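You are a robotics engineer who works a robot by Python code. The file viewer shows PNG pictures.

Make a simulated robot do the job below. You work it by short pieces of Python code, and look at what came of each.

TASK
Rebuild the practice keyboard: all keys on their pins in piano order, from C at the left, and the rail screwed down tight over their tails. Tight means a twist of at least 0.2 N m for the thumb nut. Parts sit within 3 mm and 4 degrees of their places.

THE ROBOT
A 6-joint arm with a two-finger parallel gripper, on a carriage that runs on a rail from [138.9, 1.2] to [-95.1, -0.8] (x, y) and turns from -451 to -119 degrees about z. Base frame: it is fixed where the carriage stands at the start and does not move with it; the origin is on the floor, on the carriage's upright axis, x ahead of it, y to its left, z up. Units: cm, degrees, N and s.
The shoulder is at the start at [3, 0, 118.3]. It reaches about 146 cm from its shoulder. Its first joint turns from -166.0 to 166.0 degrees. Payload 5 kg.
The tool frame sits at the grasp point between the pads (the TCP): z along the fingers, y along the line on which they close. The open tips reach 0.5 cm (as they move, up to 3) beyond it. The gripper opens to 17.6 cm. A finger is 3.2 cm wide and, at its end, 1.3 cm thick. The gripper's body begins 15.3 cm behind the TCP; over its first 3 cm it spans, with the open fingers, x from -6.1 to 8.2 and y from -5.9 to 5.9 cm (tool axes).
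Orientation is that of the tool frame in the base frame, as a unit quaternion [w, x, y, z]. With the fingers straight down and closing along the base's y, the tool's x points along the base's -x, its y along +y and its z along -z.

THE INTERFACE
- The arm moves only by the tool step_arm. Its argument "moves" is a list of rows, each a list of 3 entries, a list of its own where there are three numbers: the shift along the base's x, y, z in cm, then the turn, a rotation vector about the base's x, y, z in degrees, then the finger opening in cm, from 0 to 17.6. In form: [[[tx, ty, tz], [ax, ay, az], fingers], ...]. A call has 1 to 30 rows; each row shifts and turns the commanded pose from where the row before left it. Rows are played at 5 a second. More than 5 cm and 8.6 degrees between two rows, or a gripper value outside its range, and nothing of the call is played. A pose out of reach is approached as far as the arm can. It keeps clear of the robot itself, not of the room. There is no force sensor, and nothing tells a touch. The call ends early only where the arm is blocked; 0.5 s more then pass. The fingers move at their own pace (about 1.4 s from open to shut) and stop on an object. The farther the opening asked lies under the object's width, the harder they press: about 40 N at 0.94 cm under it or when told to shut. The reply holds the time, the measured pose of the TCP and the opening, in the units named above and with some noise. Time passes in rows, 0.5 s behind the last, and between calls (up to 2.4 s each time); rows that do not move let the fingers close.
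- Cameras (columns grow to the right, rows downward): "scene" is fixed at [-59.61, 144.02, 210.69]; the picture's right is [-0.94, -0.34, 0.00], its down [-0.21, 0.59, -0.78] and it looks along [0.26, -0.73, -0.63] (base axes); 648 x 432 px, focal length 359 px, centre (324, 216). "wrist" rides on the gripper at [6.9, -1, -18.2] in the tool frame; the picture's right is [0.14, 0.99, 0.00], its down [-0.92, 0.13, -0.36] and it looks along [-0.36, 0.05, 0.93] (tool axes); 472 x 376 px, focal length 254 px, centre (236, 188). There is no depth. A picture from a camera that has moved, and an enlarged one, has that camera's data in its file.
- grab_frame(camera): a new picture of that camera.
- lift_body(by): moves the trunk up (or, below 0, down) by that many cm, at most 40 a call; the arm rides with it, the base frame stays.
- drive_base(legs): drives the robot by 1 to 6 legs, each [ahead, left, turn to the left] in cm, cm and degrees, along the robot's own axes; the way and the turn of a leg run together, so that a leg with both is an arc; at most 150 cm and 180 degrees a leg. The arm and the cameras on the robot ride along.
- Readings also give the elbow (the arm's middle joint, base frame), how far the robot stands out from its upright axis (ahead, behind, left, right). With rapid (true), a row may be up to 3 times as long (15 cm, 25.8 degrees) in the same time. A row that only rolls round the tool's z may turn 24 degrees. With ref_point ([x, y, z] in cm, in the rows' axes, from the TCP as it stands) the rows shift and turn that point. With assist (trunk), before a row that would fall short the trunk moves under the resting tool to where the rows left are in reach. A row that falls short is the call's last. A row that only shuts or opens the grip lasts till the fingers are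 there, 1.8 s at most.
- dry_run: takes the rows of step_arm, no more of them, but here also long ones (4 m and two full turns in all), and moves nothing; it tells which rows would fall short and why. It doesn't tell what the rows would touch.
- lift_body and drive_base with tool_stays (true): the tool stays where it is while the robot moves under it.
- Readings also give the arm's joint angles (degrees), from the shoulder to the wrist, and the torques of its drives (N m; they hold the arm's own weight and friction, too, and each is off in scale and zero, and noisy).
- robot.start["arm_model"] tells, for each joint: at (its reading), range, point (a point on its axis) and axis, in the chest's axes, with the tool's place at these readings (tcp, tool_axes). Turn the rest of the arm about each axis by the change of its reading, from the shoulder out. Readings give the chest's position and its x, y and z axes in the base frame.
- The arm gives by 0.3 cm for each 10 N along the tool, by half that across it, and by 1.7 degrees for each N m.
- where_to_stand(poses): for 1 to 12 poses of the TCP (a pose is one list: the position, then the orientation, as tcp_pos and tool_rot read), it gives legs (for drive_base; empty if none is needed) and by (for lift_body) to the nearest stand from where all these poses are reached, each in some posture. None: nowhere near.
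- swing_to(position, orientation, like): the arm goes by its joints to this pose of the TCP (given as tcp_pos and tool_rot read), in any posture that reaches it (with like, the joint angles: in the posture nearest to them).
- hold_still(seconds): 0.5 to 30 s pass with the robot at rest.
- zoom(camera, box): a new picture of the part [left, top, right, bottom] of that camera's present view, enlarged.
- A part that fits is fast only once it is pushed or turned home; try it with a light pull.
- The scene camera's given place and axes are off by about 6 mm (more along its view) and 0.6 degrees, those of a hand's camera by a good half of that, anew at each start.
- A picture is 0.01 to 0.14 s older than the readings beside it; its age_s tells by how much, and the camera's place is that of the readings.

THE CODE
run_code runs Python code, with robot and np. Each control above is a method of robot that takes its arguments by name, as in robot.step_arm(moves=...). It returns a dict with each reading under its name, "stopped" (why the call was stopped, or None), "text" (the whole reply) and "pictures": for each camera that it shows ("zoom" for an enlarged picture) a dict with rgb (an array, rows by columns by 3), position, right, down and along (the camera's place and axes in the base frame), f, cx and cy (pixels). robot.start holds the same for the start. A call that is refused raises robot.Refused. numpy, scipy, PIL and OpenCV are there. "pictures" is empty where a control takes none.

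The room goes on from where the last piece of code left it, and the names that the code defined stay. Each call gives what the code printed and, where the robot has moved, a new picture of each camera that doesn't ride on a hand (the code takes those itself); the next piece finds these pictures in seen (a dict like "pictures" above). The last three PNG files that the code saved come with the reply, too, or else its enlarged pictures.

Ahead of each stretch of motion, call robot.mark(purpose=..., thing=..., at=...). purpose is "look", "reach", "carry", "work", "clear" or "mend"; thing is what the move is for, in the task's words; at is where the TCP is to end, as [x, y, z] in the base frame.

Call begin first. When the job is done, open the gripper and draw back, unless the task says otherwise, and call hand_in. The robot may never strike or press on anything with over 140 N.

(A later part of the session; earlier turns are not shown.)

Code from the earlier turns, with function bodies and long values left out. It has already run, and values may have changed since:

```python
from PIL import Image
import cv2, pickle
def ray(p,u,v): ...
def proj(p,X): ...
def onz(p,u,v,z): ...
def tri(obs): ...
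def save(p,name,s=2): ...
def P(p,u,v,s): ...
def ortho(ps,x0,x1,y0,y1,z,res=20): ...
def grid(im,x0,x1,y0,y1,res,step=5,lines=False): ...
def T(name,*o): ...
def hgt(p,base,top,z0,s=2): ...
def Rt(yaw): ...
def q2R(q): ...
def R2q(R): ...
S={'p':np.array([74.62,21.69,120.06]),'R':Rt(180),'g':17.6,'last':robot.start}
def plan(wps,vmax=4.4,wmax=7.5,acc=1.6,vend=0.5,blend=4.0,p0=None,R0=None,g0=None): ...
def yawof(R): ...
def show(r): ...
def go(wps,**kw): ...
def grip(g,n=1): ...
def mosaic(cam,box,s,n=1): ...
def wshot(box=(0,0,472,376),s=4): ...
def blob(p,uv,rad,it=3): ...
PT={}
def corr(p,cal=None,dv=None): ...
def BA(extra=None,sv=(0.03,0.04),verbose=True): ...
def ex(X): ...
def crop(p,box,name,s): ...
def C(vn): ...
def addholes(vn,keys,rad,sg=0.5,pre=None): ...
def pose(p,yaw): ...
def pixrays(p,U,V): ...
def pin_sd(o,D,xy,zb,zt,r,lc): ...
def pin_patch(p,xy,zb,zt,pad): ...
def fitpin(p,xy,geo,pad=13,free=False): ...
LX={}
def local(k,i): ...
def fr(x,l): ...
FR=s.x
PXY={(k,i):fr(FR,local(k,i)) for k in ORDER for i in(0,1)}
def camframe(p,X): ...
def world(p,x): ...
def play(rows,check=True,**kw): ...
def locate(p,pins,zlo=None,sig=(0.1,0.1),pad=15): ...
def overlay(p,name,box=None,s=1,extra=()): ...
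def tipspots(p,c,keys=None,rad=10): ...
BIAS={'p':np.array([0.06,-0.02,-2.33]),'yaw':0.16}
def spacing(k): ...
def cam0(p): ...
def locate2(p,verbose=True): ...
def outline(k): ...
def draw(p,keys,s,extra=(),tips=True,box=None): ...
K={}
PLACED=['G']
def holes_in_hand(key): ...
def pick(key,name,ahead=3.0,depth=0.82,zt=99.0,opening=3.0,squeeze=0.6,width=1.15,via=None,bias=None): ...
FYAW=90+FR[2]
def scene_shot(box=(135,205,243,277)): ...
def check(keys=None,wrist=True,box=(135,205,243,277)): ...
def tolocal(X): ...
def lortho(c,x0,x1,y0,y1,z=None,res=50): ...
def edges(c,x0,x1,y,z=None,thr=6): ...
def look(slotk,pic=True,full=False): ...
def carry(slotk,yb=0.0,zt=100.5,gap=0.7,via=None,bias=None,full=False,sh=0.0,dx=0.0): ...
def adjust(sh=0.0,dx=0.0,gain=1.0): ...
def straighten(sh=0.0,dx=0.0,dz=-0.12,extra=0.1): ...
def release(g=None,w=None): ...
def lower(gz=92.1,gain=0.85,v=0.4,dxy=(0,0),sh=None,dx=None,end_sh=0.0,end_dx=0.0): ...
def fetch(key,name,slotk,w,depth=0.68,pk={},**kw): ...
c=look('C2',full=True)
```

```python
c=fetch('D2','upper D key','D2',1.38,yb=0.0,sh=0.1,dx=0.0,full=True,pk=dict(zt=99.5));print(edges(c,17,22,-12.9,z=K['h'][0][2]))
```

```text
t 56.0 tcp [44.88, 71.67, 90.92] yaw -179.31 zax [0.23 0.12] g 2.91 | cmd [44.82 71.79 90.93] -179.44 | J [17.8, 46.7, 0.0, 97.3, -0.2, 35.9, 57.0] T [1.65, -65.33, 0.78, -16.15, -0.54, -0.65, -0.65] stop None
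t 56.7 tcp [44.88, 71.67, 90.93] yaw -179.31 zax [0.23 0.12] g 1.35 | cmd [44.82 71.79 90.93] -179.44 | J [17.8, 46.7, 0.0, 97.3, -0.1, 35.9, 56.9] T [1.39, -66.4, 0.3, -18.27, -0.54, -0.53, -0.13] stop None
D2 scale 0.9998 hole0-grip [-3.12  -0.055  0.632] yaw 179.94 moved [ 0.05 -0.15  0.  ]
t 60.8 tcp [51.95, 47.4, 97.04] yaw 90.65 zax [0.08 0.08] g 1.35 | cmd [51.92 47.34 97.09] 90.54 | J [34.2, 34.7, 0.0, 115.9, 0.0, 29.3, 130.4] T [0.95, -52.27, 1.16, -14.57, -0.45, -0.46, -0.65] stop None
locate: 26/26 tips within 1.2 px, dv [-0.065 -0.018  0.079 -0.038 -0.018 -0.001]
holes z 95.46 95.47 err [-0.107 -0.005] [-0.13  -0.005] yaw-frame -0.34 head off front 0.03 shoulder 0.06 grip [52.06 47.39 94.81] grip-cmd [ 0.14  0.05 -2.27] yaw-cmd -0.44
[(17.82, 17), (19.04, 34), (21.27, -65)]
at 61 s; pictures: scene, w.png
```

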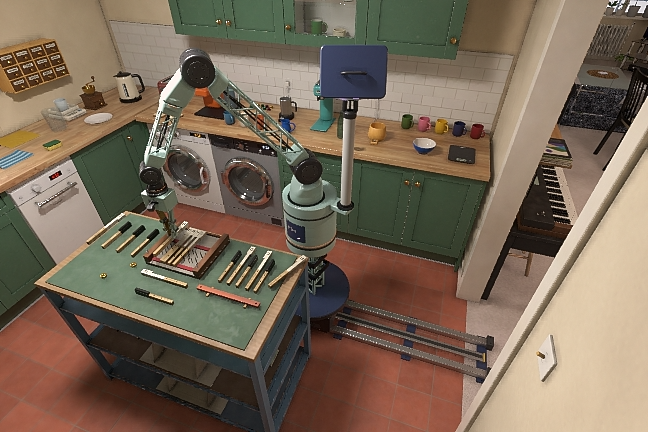

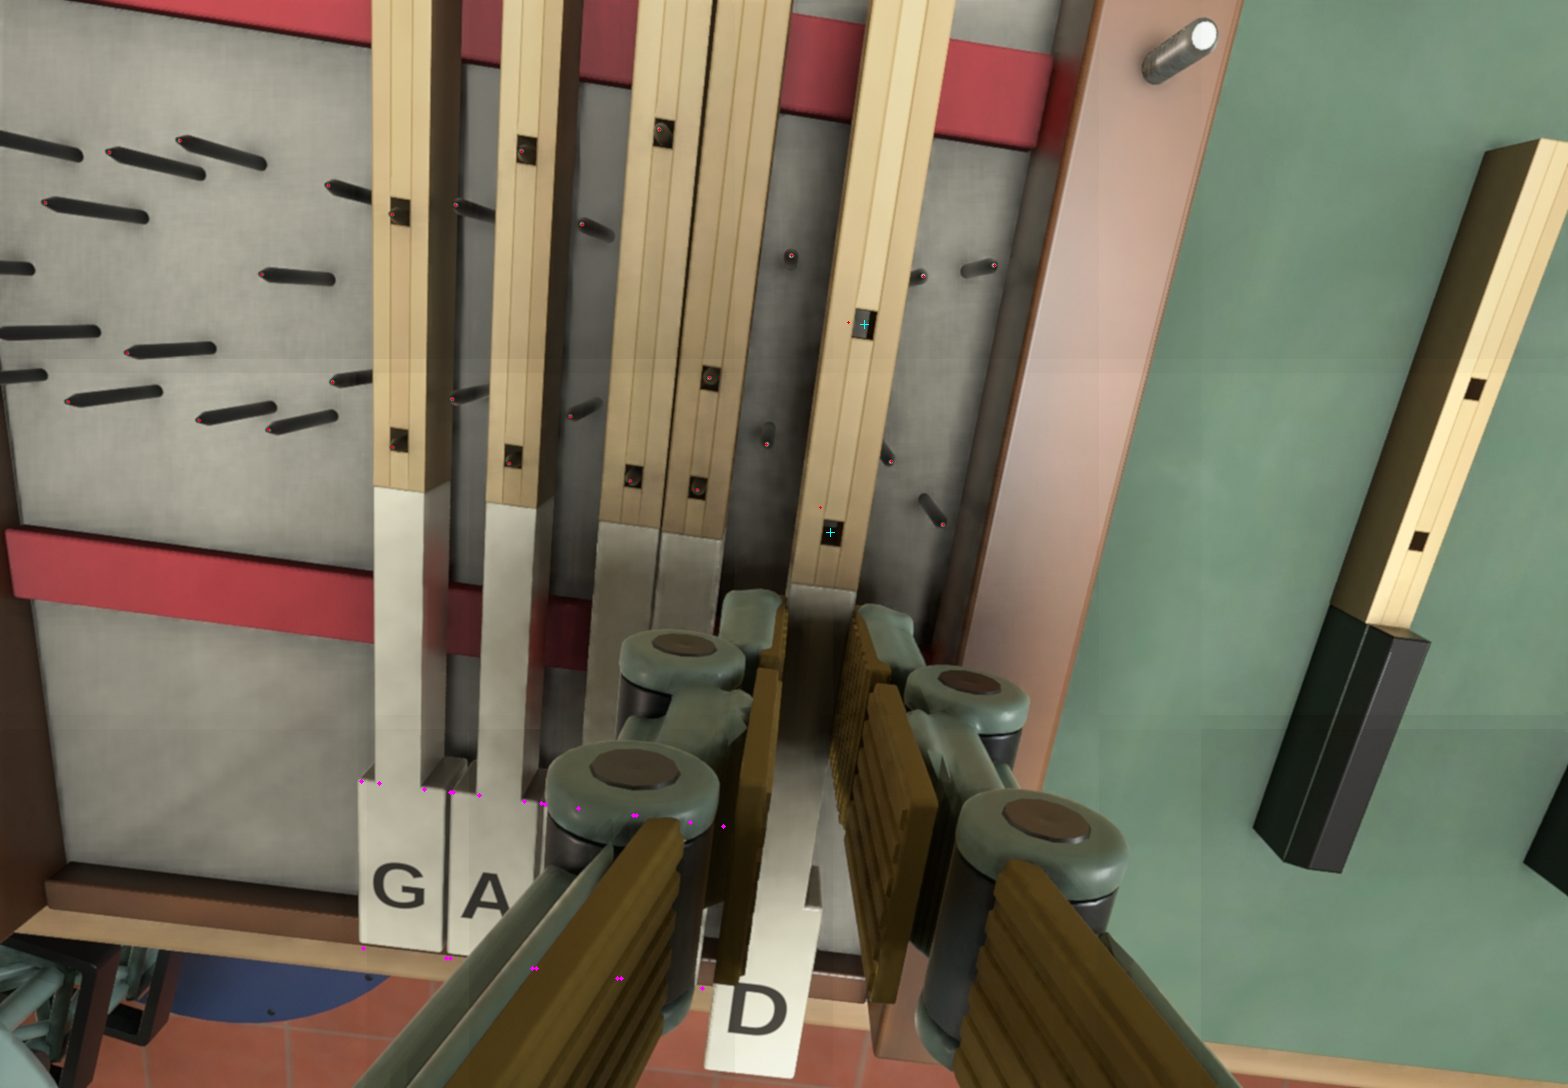

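```python
def edge_near(c,x,y,z,sign,win=0.22):
    im=lortho(c,x-win-0.1,x+win+0.1,y-0.25,y+0.25,z,200).astype(float)[...,0].mean(0)
    d=np.gradient(cv2.GaussianBlur(im[None],(0,0),2.5)[0])*sign;d[:20]=0;d[-20:]=0;i=d.argmax()
    return x-win-0.1+(i+.5)/200,d[i]*6
def refine(slotk,verbose=True):
    c=K['c'];h=K['h'];l=tolocal(np.array(h));w=K['w'];z=lambda y:h[0][2]+(h[1][2]-h[0][2])*(y-l[0,1])/(l[1,1]-l[0,1])
    xc=lambda y:l[0,0]+(l[1,0]-l[0,0])*(y-l[0,1])/(l[1,1]-l[0,1]);pts=[]
    for y in np.arange(-0.5,8.6,1.0):
        if proj(c,np.r_[fr(FR,np.array([xc(y),y+0.3])),z(y)])[1]<3: continue
        a,sa=edge_near(c,xc(y)-w/2,y,z(y),1,0.13);b_,sb=edge_near(c,xc(y)+w/2,y,z(y),-1,0.13)
        if min(sa,sb)>8 and abs(b_-a-w)<0.06: pts.append((y,(a+b_)/2,b_-a))
    pts=np.array(pts)
    if len(pts)<4: print('refine failed',pts);return
    pf=np.polyfit(pts[:,0],pts[:,1],1);rs=pts[:,1]-np.polyval(pf,pts[:,0])
    l2=l.copy();l2[:,0]=np.polyval(pf,l[:,1]);q=fr(FR,l2)
    K['h']=h=[np.r_[q[i],h[i][2]] for i in(0,1)];K['HC']=[camframe(c,x) for x in h]
    K['err']=[PXY[slotk,i]-h[i][:2] for i in(0,1)];K['yaw']=FYAW-np.degrees(pf[0])
    off=lambda y:np.polyval(pf,y)-LX[slotk]
    print('refined n=%d w=%.2f rms %.3f'%(len(pts),pts[:,2].mean(),rs.std()),'err',K['err'][0].round(3),K['err'][1].round(3),'yaw-frame %.2f'%(K['yaw']-FYAW),'off front %.2f shoulder %.2f tail %.2f'%(off(-13.5),off(-8.6),off(10.3)))
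refine('D2')
```

```text
refined n=10 w=1.37 rms 0.014 err [-0.125 -0.005] [-0.124 -0.005] yaw-frame 0.02 off front 0.13 shoulder 0.13 tail 0.12
at 61 s; pictures: none, as the robot has not moved
```

```python
lower(gz=92.2,sh=-0.15,dx=-0.0,end_sh=-0.15,end_dx=-0.0)
c=look('D2',full=True);refine('D2');print(edges(c,17,22,-12.9,z=K['h'][0][2]))
```

```text
corr [-0.121 -0.004] -0.17 dz -2.61
t 63.0 tcp [51.7, 47.39, 94.41] yaw 90.65 zax [-0.08  0.08] g 1.35 | cmd [51.8  47.34 94.47] 90.37 | J [34.1, 36.7, 0.0, 116.6, 0.0, 26.7, 130.5] T [1.57, -55.95, 1.1, -14.63, -0.6, -0.58, -0.52] stop None
locate: 28/28 tips within 1.2 px, dv [ 0.027  0.023  0.077 -0.053 -0.006  0.067]
holes z 92.83 92.84 err [ 0.003 -0.042] [ 0.005 -0.042] yaw-frame 0.03 head off front 0.00 shoulder 0.00 grip [51.93 47.42 92.19] grip-cmd [ 0.13  0.09 -2.28] yaw-cmd 0.10
refined n=10 w=1.36 rms 0.002 err [-0.011 -0.042] [-0.001 -0.042] yaw-frame 0.16 off front 0.05 shoulder 0.03 tail -0.02
[(17.68, 51), (18.57, -27), (18.93, 32), (21.13, -46)]
at 63 s; pictures: scene, w.png
```

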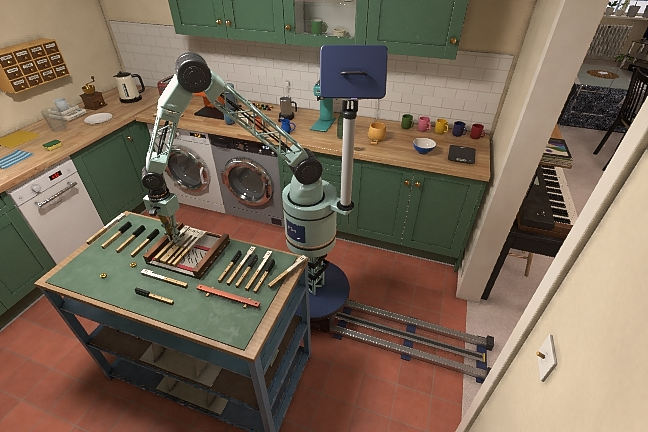

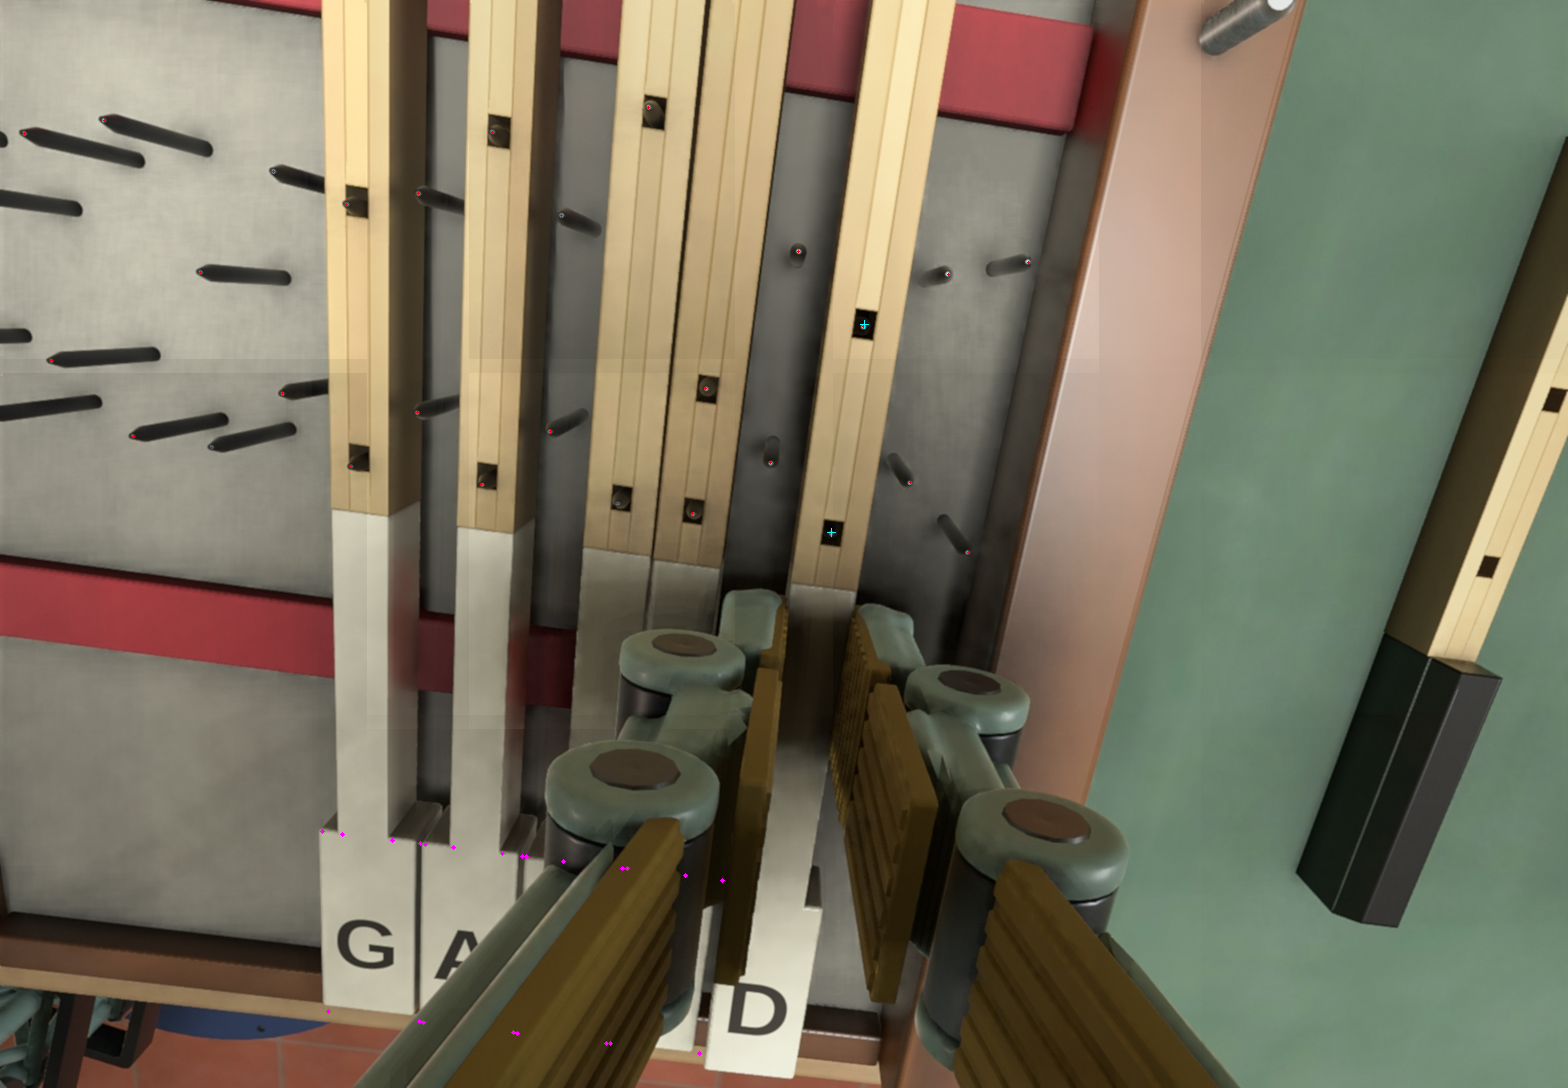

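```python
straighten(sh=-0.25,dx=0.0,dz=0.0,extra=0.1)
release();check()
for y in(-13.0,-9.2,2,8): print(y,edges(K['c2'],17,25,y,thr=15))
print('cheek',[edges(K['c2'],22.5,27,y,z=92.79,thr=5) for y in(-12,0,8)])
```

```text
straighten [-0.042 -0.042] -0.51
t 63.7 tcp [51.8, 47.29, 94.47] yaw 90.32 zax [0.08 0.08] g 1.35 | cmd [51.76 47.3  94.47] 89.87 | J [34.2, 36.7, 0.0, 116.7, 0.1, 26.6, 130.7] T [1.07, -55.17, 1.6, -15.4, -0.72, -1.02, -0.16] stop None
t 64.9 tcp [51.79, 47.33, 94.47] yaw 90.00 zax [0. 0.] g 1.48 | cmd [51.76 47.3  94.47] 89.87 | J [34.1, 36.7, 0.0, 116.5, -0.3, 26.8, 131.4] T [0.45, -54.78, 2.86, -14.38, -0.52, -0.55, -0.14] stop None
locate: 26/26 tips within 1.2 px, dv [-0.049  0.022  0.016 -0.031  0.007  0.043]
grip [51.92 47.36 92.18] grip-cmd [ 0.16  0.07 -2.29]
-13.0 [(17.68, 15), (17.8, 19), (18.57, -64), (19.12, 46), (21.36, -65)]
-9.2 [(18.59, -38), (19.32, 87), (21.27, -39), (22.12, -20), (24.09, 15)]
2 [(17.41, 16), (17.88, -51), (17.93, 17), (19.29, 59), (19.79, 16), (20.16, -21), (20.64, -33), (23.91, 17), (24.02, 51)]
8 [(17.05, 18), (17.43, -19), (17.48, 20), (17.93, -80), (18.0, 23), (19.18, 81), (19.68, 19), (20.05, -26), (20.11, 17), (20.54, -56), (23.2, -27), (23.91, 16), (24.02, 38)]
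cheek [[(23.05, -13), (23.75, 13), (23.84, 7), (25.09, 8)], [(22.55, -6), (22.7, 13), (22.77, -10), (23.73, 12), (23.82, 37), (23.89, -5), (26.3, -11), (26.39, -8)], [(22.95, -5), (23.05, -26), (23.11, 6), (23.18, 5), (23.73, 16), (23.82, 38), (23.89, -9), (26.3, -10), (26.34, 7), (26.39, -21), (26.45, 5)]]
at 65 s; pictures: scene, s.png, w.png
```

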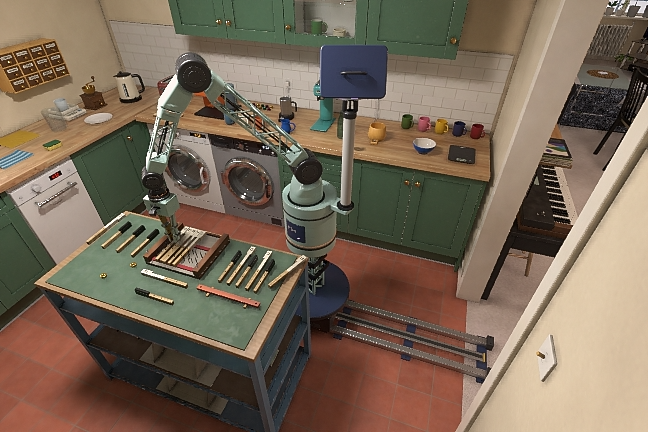

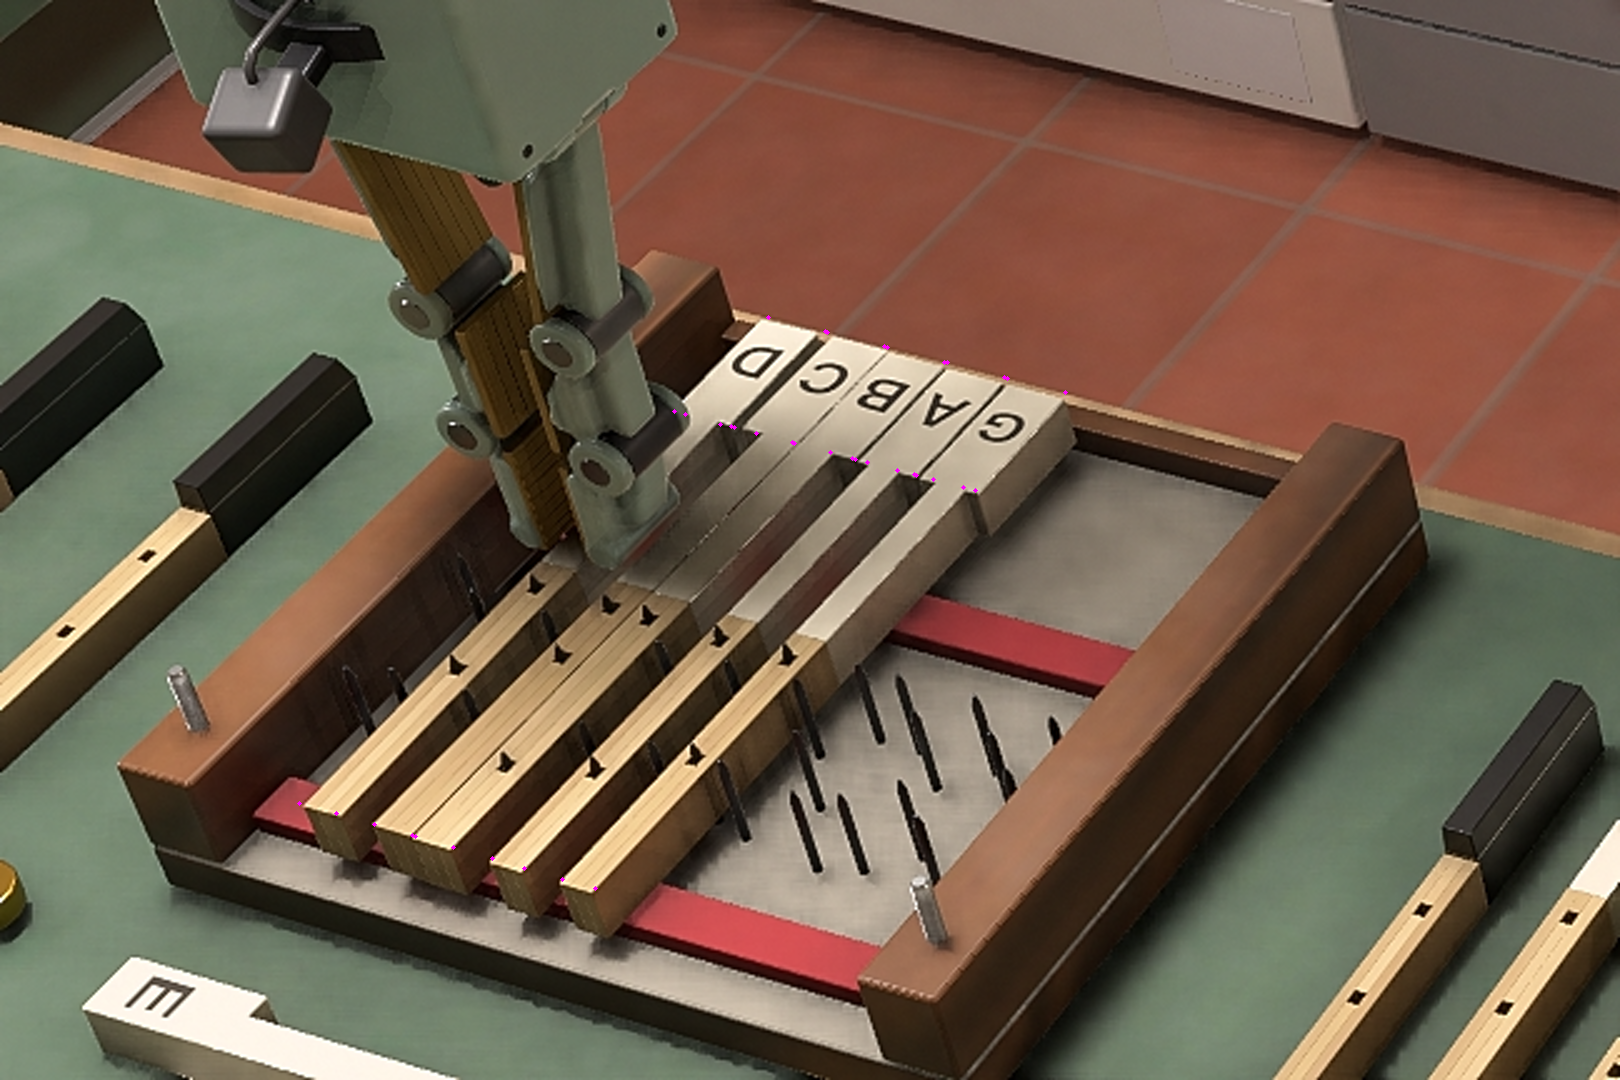

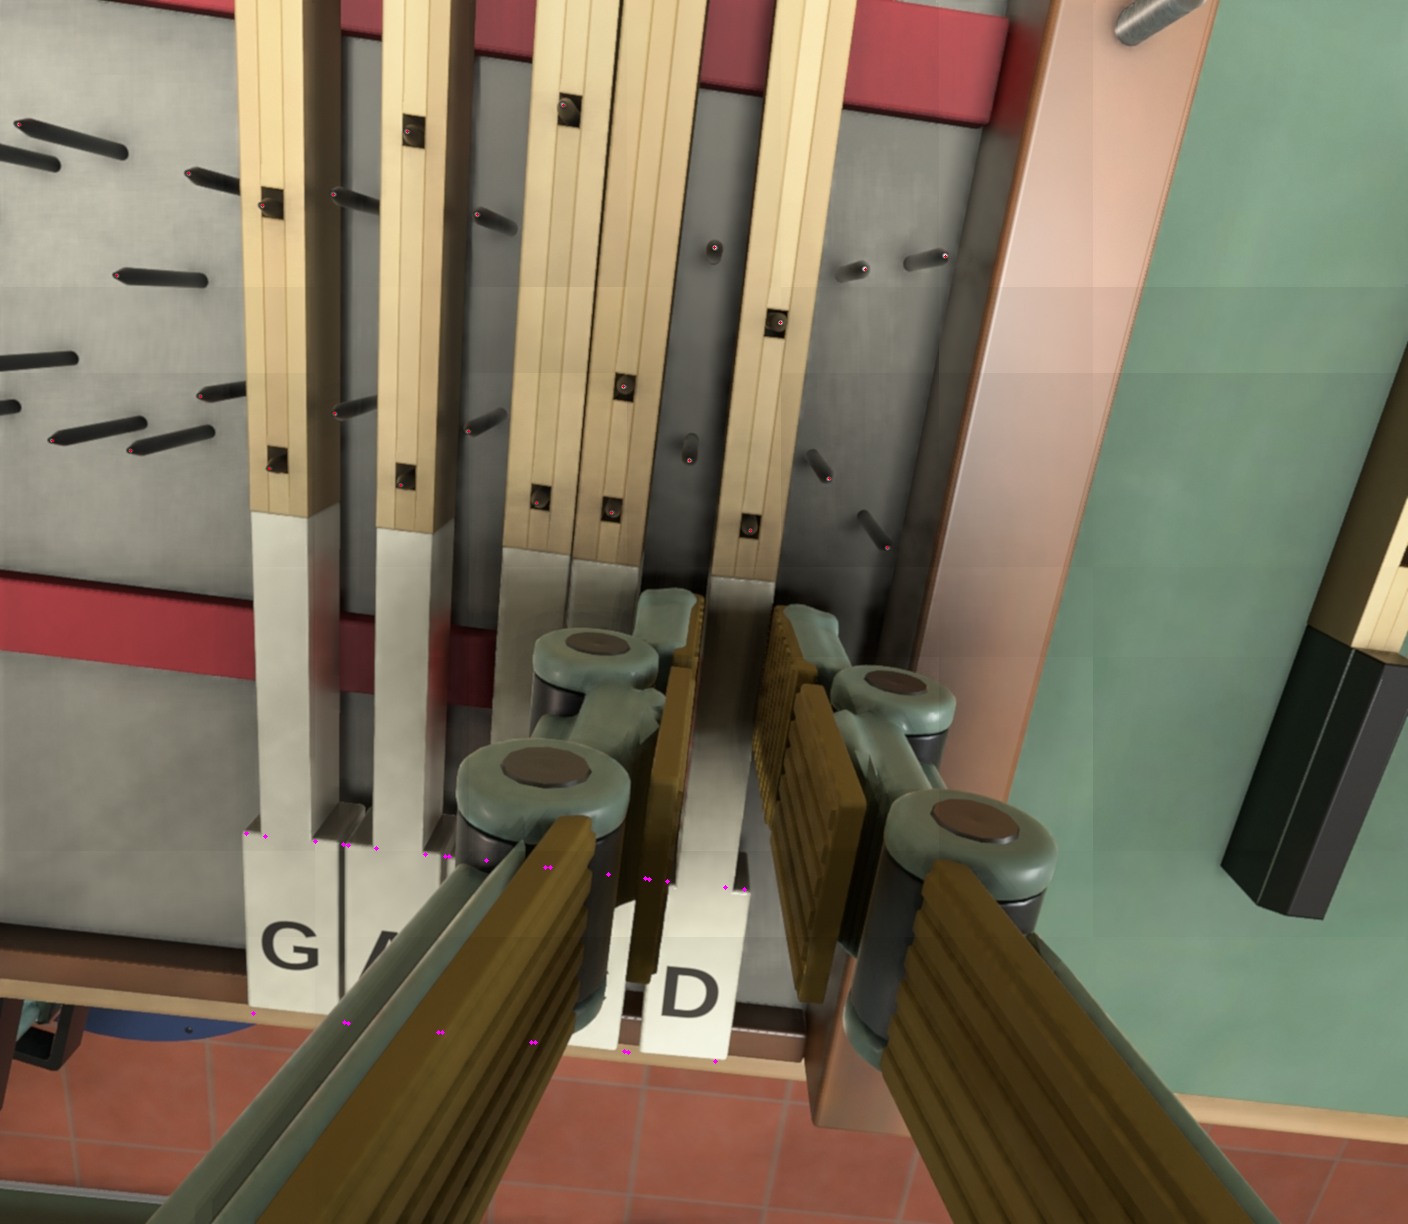

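```python
print(PT['E2.0'],PT['E2.1'])
BIAS['p']=np.array([0.09,0.04,-2.34])
c=fetch('E2','upper E key','E2',1.37,depth=0.62,yb=0.2,sh=0.5,dx=0.0,full=True,pk=dict(zt=99.5,bias=np.array([0.0,0.02,-2.36])));refine('E2');print(edges(c,19,25,-12.9,z=K['h'][0][2]))
```

```text
[95.70720339 49.73528692 88.35606233] [95.6804246  55.12433171 88.35703333]
t 69.0 tcp [95.68, 46.74, 90.04] yaw 90.16 zax [ 0.   -0.16] g 2.96 | cmd [95.72 46.72 90.1 ] 90.38 | J [50.5, 65.3, 0.0, 52.6, -0.1, 62.1, 114.6] T [-0.01, -84.2, 1.22, -23.02, -0.73, -0.49, -0.39] stop None
t 69.6 tcp [95.68, 46.74, 90.03] yaw 90.16 zax [ 0.   -0.16] g 1.38 | cmd [95.72 46.72 90.1 ] 90.38 | J [50.5, 65.3, 0.0, 52.6, -0.1, 62.1, 114.6] T [0.48, -84.2, 0.65, -23.31, -0.55, -0.52, -0.28] stop None
E2 scale 0.9973 hole0-grip [-0.004  3.069  0.683] yaw 90.10 moved [0.16 0.06 0.05]
t 73.1 tcp [54.65, 47.35, 96.88] yaw 90.65 zax [ 0.08 -0.08] g 1.38 | cmd [54.66 47.41 97.02] 90.74 | J [35.7, 36.0, 0.0, 113.1, -0.2, 31.0, 129.0] T [1.78, -58.41, 0.66, -15.46, -0.54, -0.53, -0.22] stop None
locate: 23/23 tips within 1.2 px, dv [-0.026  0.005  0.018 -0.028 -0.005 -0.065]
holes z 95.28 95.26 err [-0.106  0.102] [-0.082  0.102] yaw-frame 0.25 head off front 0.16 shoulder 0.14 grip [54.82 47.35 94.6 ] grip-cmd [ 0.16 -0.06 -2.41] yaw-cmd -0.05
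refined n=8 w=1.39 rms 0.001 err [-0.102  0.102] [-0.081  0.102] yaw-frame 0.23 off front 0.16 shoulder 0.15 tail 0.07
[(20.59, 16), (21.38, 37), (23.62, -62)]
at 73 s; pictures: scene, w.png
```

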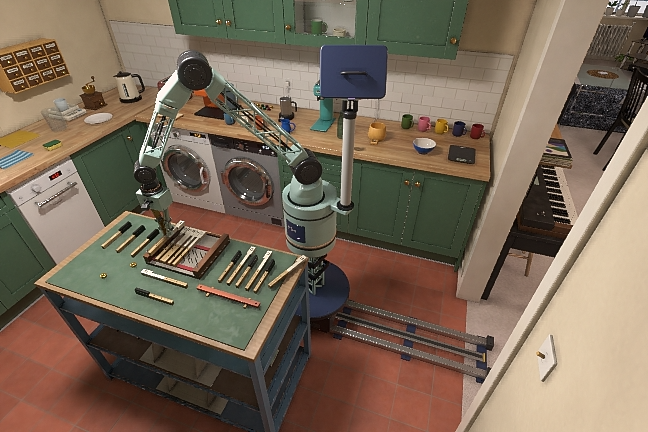

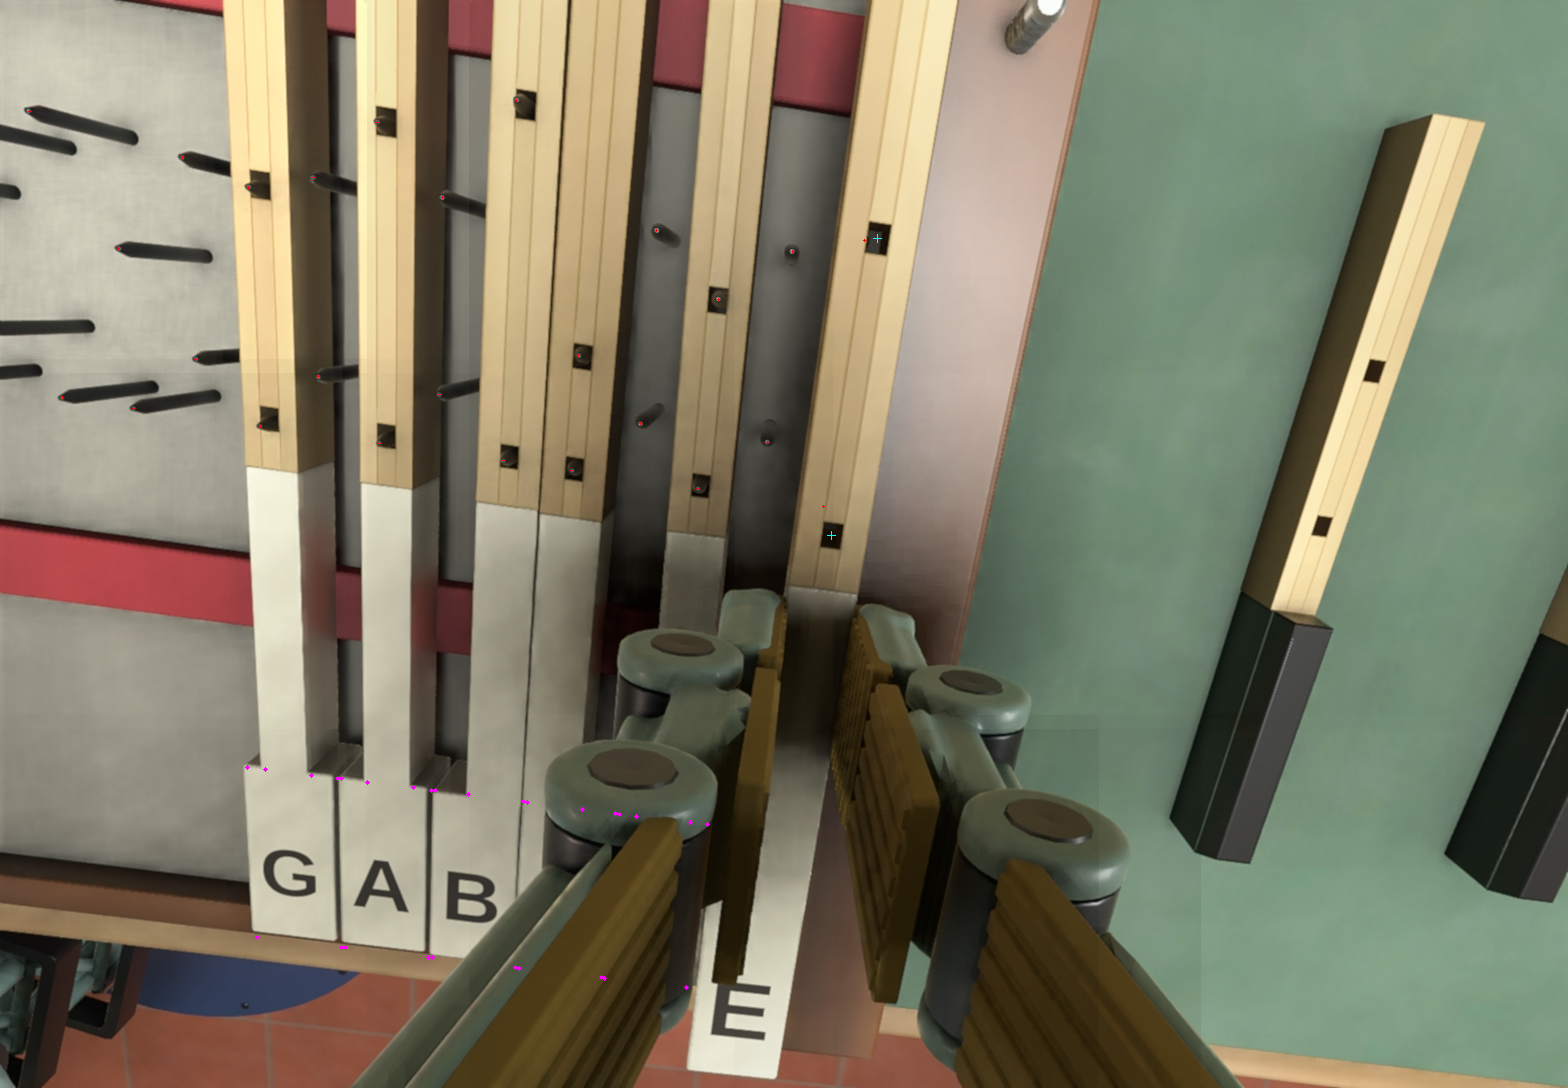

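```python
lower(gz=93.65,sh=0.7,dx=0.015,end_sh=0.7,end_dx=0.015,v=0.25,gain=0.9)
c=look('E2',full=True);refine('E2');print(edges(c,19,25,-12.9,z=K['h'][0][2]))
```

```text
corr [-0.021  0.092] 0.47 dz -0.95
t 74.6 tcp [54.52, 47.54, 95.96] yaw 91.13 zax [0.16 0.  ] g 1.38 | cmd [54.64 47.51 96.06] 91.21 | J [35.6, 36.6, 0.0, 113.4, 0.0, 29.9, 128.6] T [0.85, -55.5, 0.09, -16.68, -0.68, -0.76, -0.41] stop None
locate: 23/23 tips within 1.2 px, dv [ 0.055 -0.068  0.091  0.005 -0.027 -0.063]
holes z 94.44 94.45 err [-0.043 -0.023] [ 0.011 -0.022] yaw-frame 0.57 head off front 0.18 shoulder 0.13 grip [54.78 47.48 93.76] grip-cmd [ 0.14 -0.03 -2.31] yaw-cmd -0.20
refined n=8 w=1.41 rms 0.001 err [-0.05  -0.023] [ 0.005 -0.022] yaw-frame 0.58 off front 0.20 shoulder 0.15 tail -0.04
[(20.55, 17), (21.39, 38), (23.63, -75)]
at 75 s; pictures: scene, w.png
```

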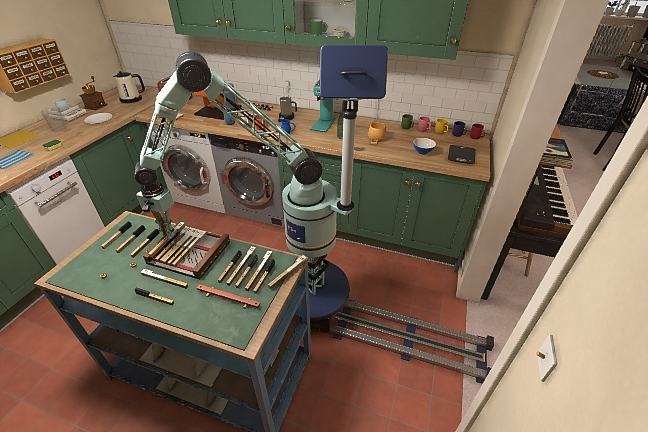

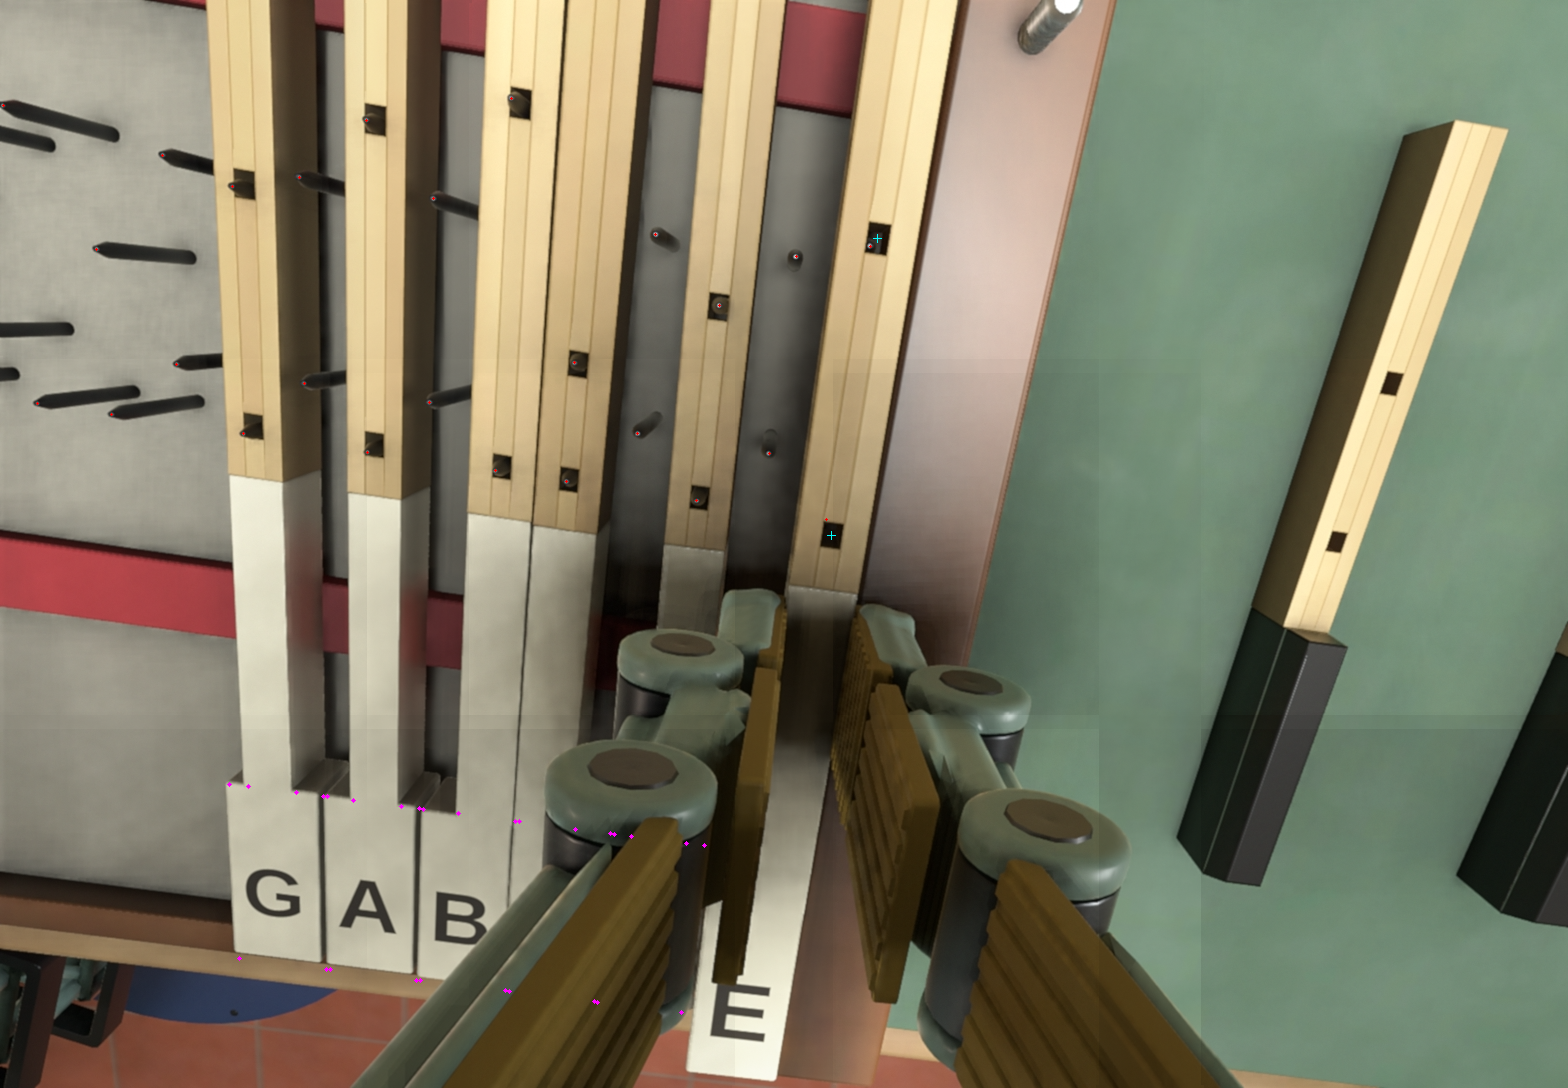

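```python
g=S['g']
play([[[0.015,0,-0.05],[0,0,0.15],g],[[0.01,0,-0.1],[0,0,0.15],g],[[0,0,-0.2],[0,0,0],g],[[0,0,-0.25],[0,0,0],g],[[0,0,-0.2],[0,0,0],g]])
c=look('E2',full=True);refine('E2');print(edges(c,19,25,-12.9,z=K['h'][0][2]))
s=scene_shot();Image.fromarray(draw(s,PLACED,2.5,tips=False)).save('s.png')
```

```text
t 75.9 tcp [54.48, 47.58, 95.3] yaw 91.38 zax [-0.16 -0.16] g 1.38 | cmd [54.67 47.51 95.26] 91.51 | J [35.6, 37.2, 0.0, 113.2, 0.1, 29.8, 128.2] T [2.15, -56.3, 0.78, -15.99, -0.89, -1.72, -0.52] stop None
locate: 25/25 tips within 1.2 px, dv [ 0.078 -0.109  0.052 -0.013 -0.015  0.038]
holes z 93.73 93.72 err [-0.012 -0.01 ] [ 0.068 -0.008] yaw-frame 0.85 head off front 0.21 shoulder 0.14 grip [54.75 47.46 93.05] grip-cmd [ 0.09 -0.04 -2.22] yaw-cmd -0.22
refined n=10 w=1.40 rms 0.001 err [-0.014 -0.01 ] [ 0.058 -0.009] yaw-frame 0.77 off front 0.21 shoulder 0.14 tail -0.11
[(20.59, 17), (21.41, 40), (23.64, -78), (23.73, 8)]
at 76 s; pictures: scene, w.png, s.png
```

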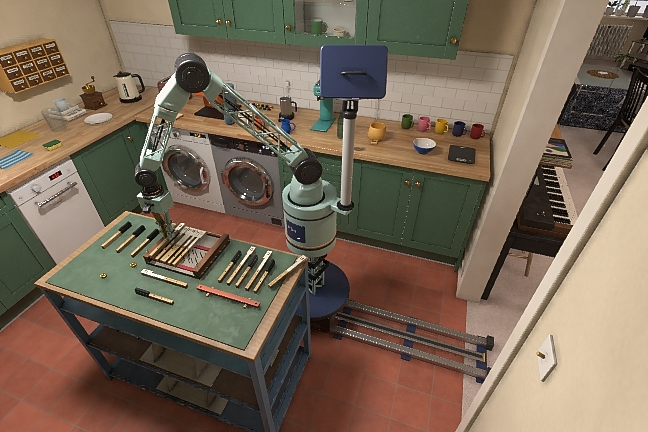

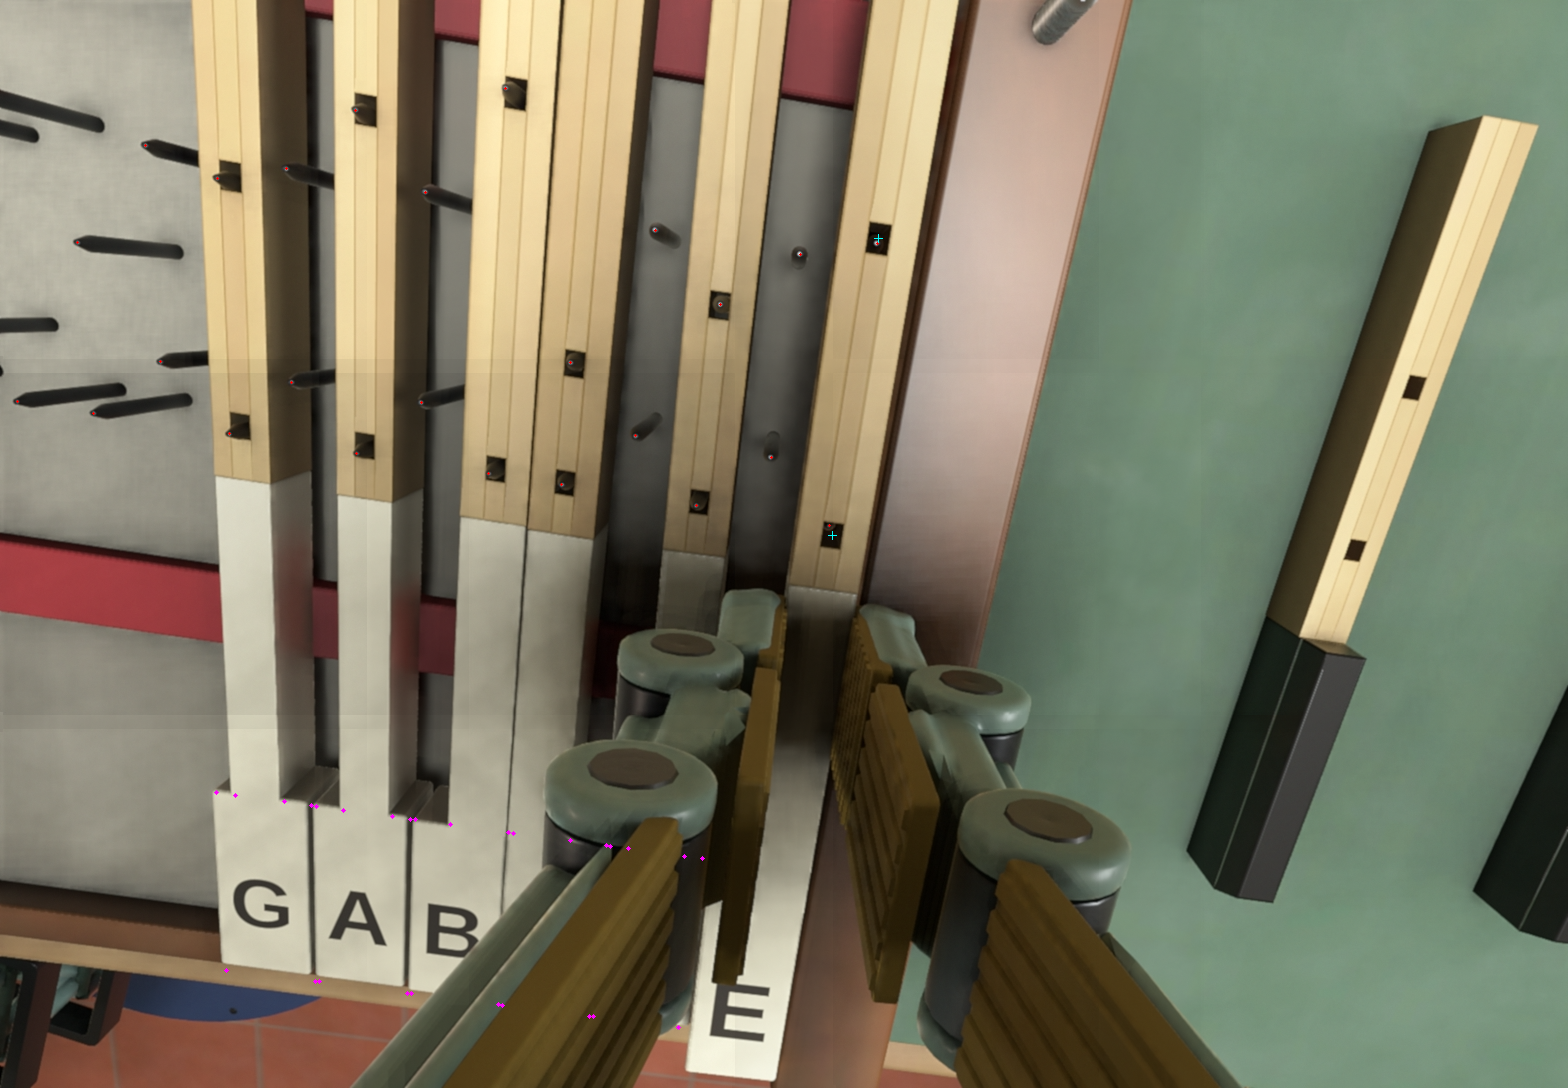

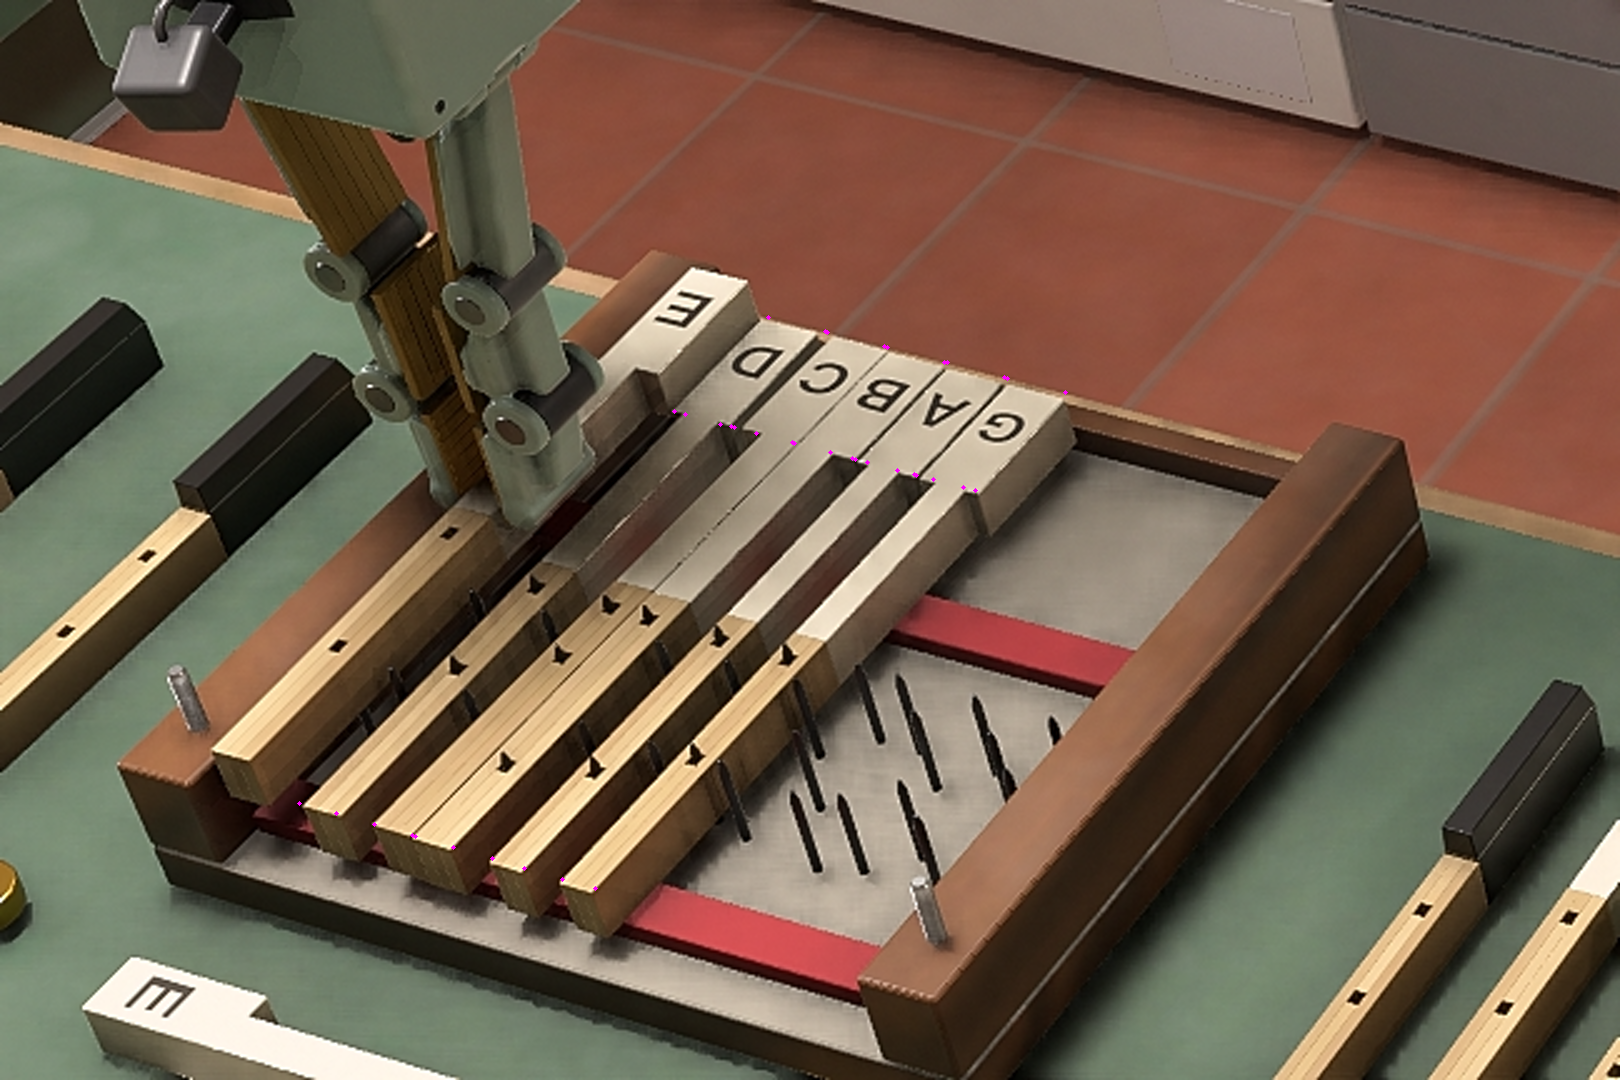

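```python
def straighten(sh=0.0,dx=0.0,dz=-0.12,extra=0.1,gain=1.0):
    d,dyaw=adjust(sh,dx);d=d*gain;dyaw+=np.sign(dyaw)*extra
    print('straighten',d.round(3),round(dyaw,2))
    play([[[float(d[0]*f),float(d[1]*f),dz*f],[0,0,float(dyaw*f)],S['g']] for f in(0.25,0.35,0.25,0.15)])
straighten(sh=0.0,dx=-0.02,dz=-0.08,extra=0.1)
c=look('E2',pic=False);refine('E2')
release();check()
for y in(-13.0,-9.2,2,8): print(y,edges(K['c2'],17,25,y,thr=15))
```

```text
straighten [-0.076 -0.009] -0.87
t 76.9 tcp [54.48, 47.58, 95.26] yaw 90.73 zax [ 0.24 -0.24] g 1.38 | cmd [54.59 47.5  95.18] 90.64 | J [35.4, 37.2, 0.0, 113.4, -0.6, 29.3, 129.7] T [-0.7, -55.2, 1.78, -14.58, -0.19, -0.78, -0.4] stop None
locate: 25/25 tips within 1.2 px, dv [ 0.038 -0.007  0.094  0.002  0.014  0.063]
holes z 93.73 93.72 err [-0.023 -0.117] [-0.008 -0.117] yaw-frame 0.16 head off front 0.06 shoulder 0.05 grip [54.74 47.57 93.06] grip-cmd [ 0.15  0.07 -2.13] yaw-cmd -0.04
refined n=10 w=1.41 rms 0.001 err [-0.023 -0.117] [-0.005 -0.117] yaw-frame 0.20 off front 0.08 shoulder 0.06 tail -0.00
t 78.2 tcp [54.45, 47.59, 95.28] yaw 90.65 zax [ 0.   -0.16] g 1.5 | cmd [54.59 47.5  95.18] 90.64 | J [35.4, 37.2, 0.0, 113.3, -0.3, 29.6, 129.4] T [0.46, -53.55, 2.13, -13.69, -0.45, -0.49, -0.35] stop None
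locate: 23/23 tips within 1.2 px, dv [ 0.037 -0.027  0.068 -0.067 -0.001  0.085]
grip [54.69 47.58 93.06] grip-cmd [ 0.1   0.08 -2.13]
-13.0 [(20.88, 40), (21.2, -50), (21.27, 39), (23.5, -65)]
-9.2 [(17.84, 16), (22.18, 79), (23.48, -50)]
2 [(17.41, 15), (17.86, -43), (19.34, 38), (20.2, -20), (20.68, -52), (22.05, 49), (23.0, 16), (23.46, -52), (23.91, 41)]
8 [(17.05, 16), (17.41, -18), (17.46, 18), (17.93, -64), (18.2, 26), (19.3, 57), (19.8, 18), (20.18, -26), (20.23, 16), (20.66, -78), (20.71, 16), (22.02, 68), (22.55, 19), (22.98, 18), (23.45, -81), (23.68, 19), (23.91, 36)]
at 78 s; pictures: scene, s.png, w.png
```

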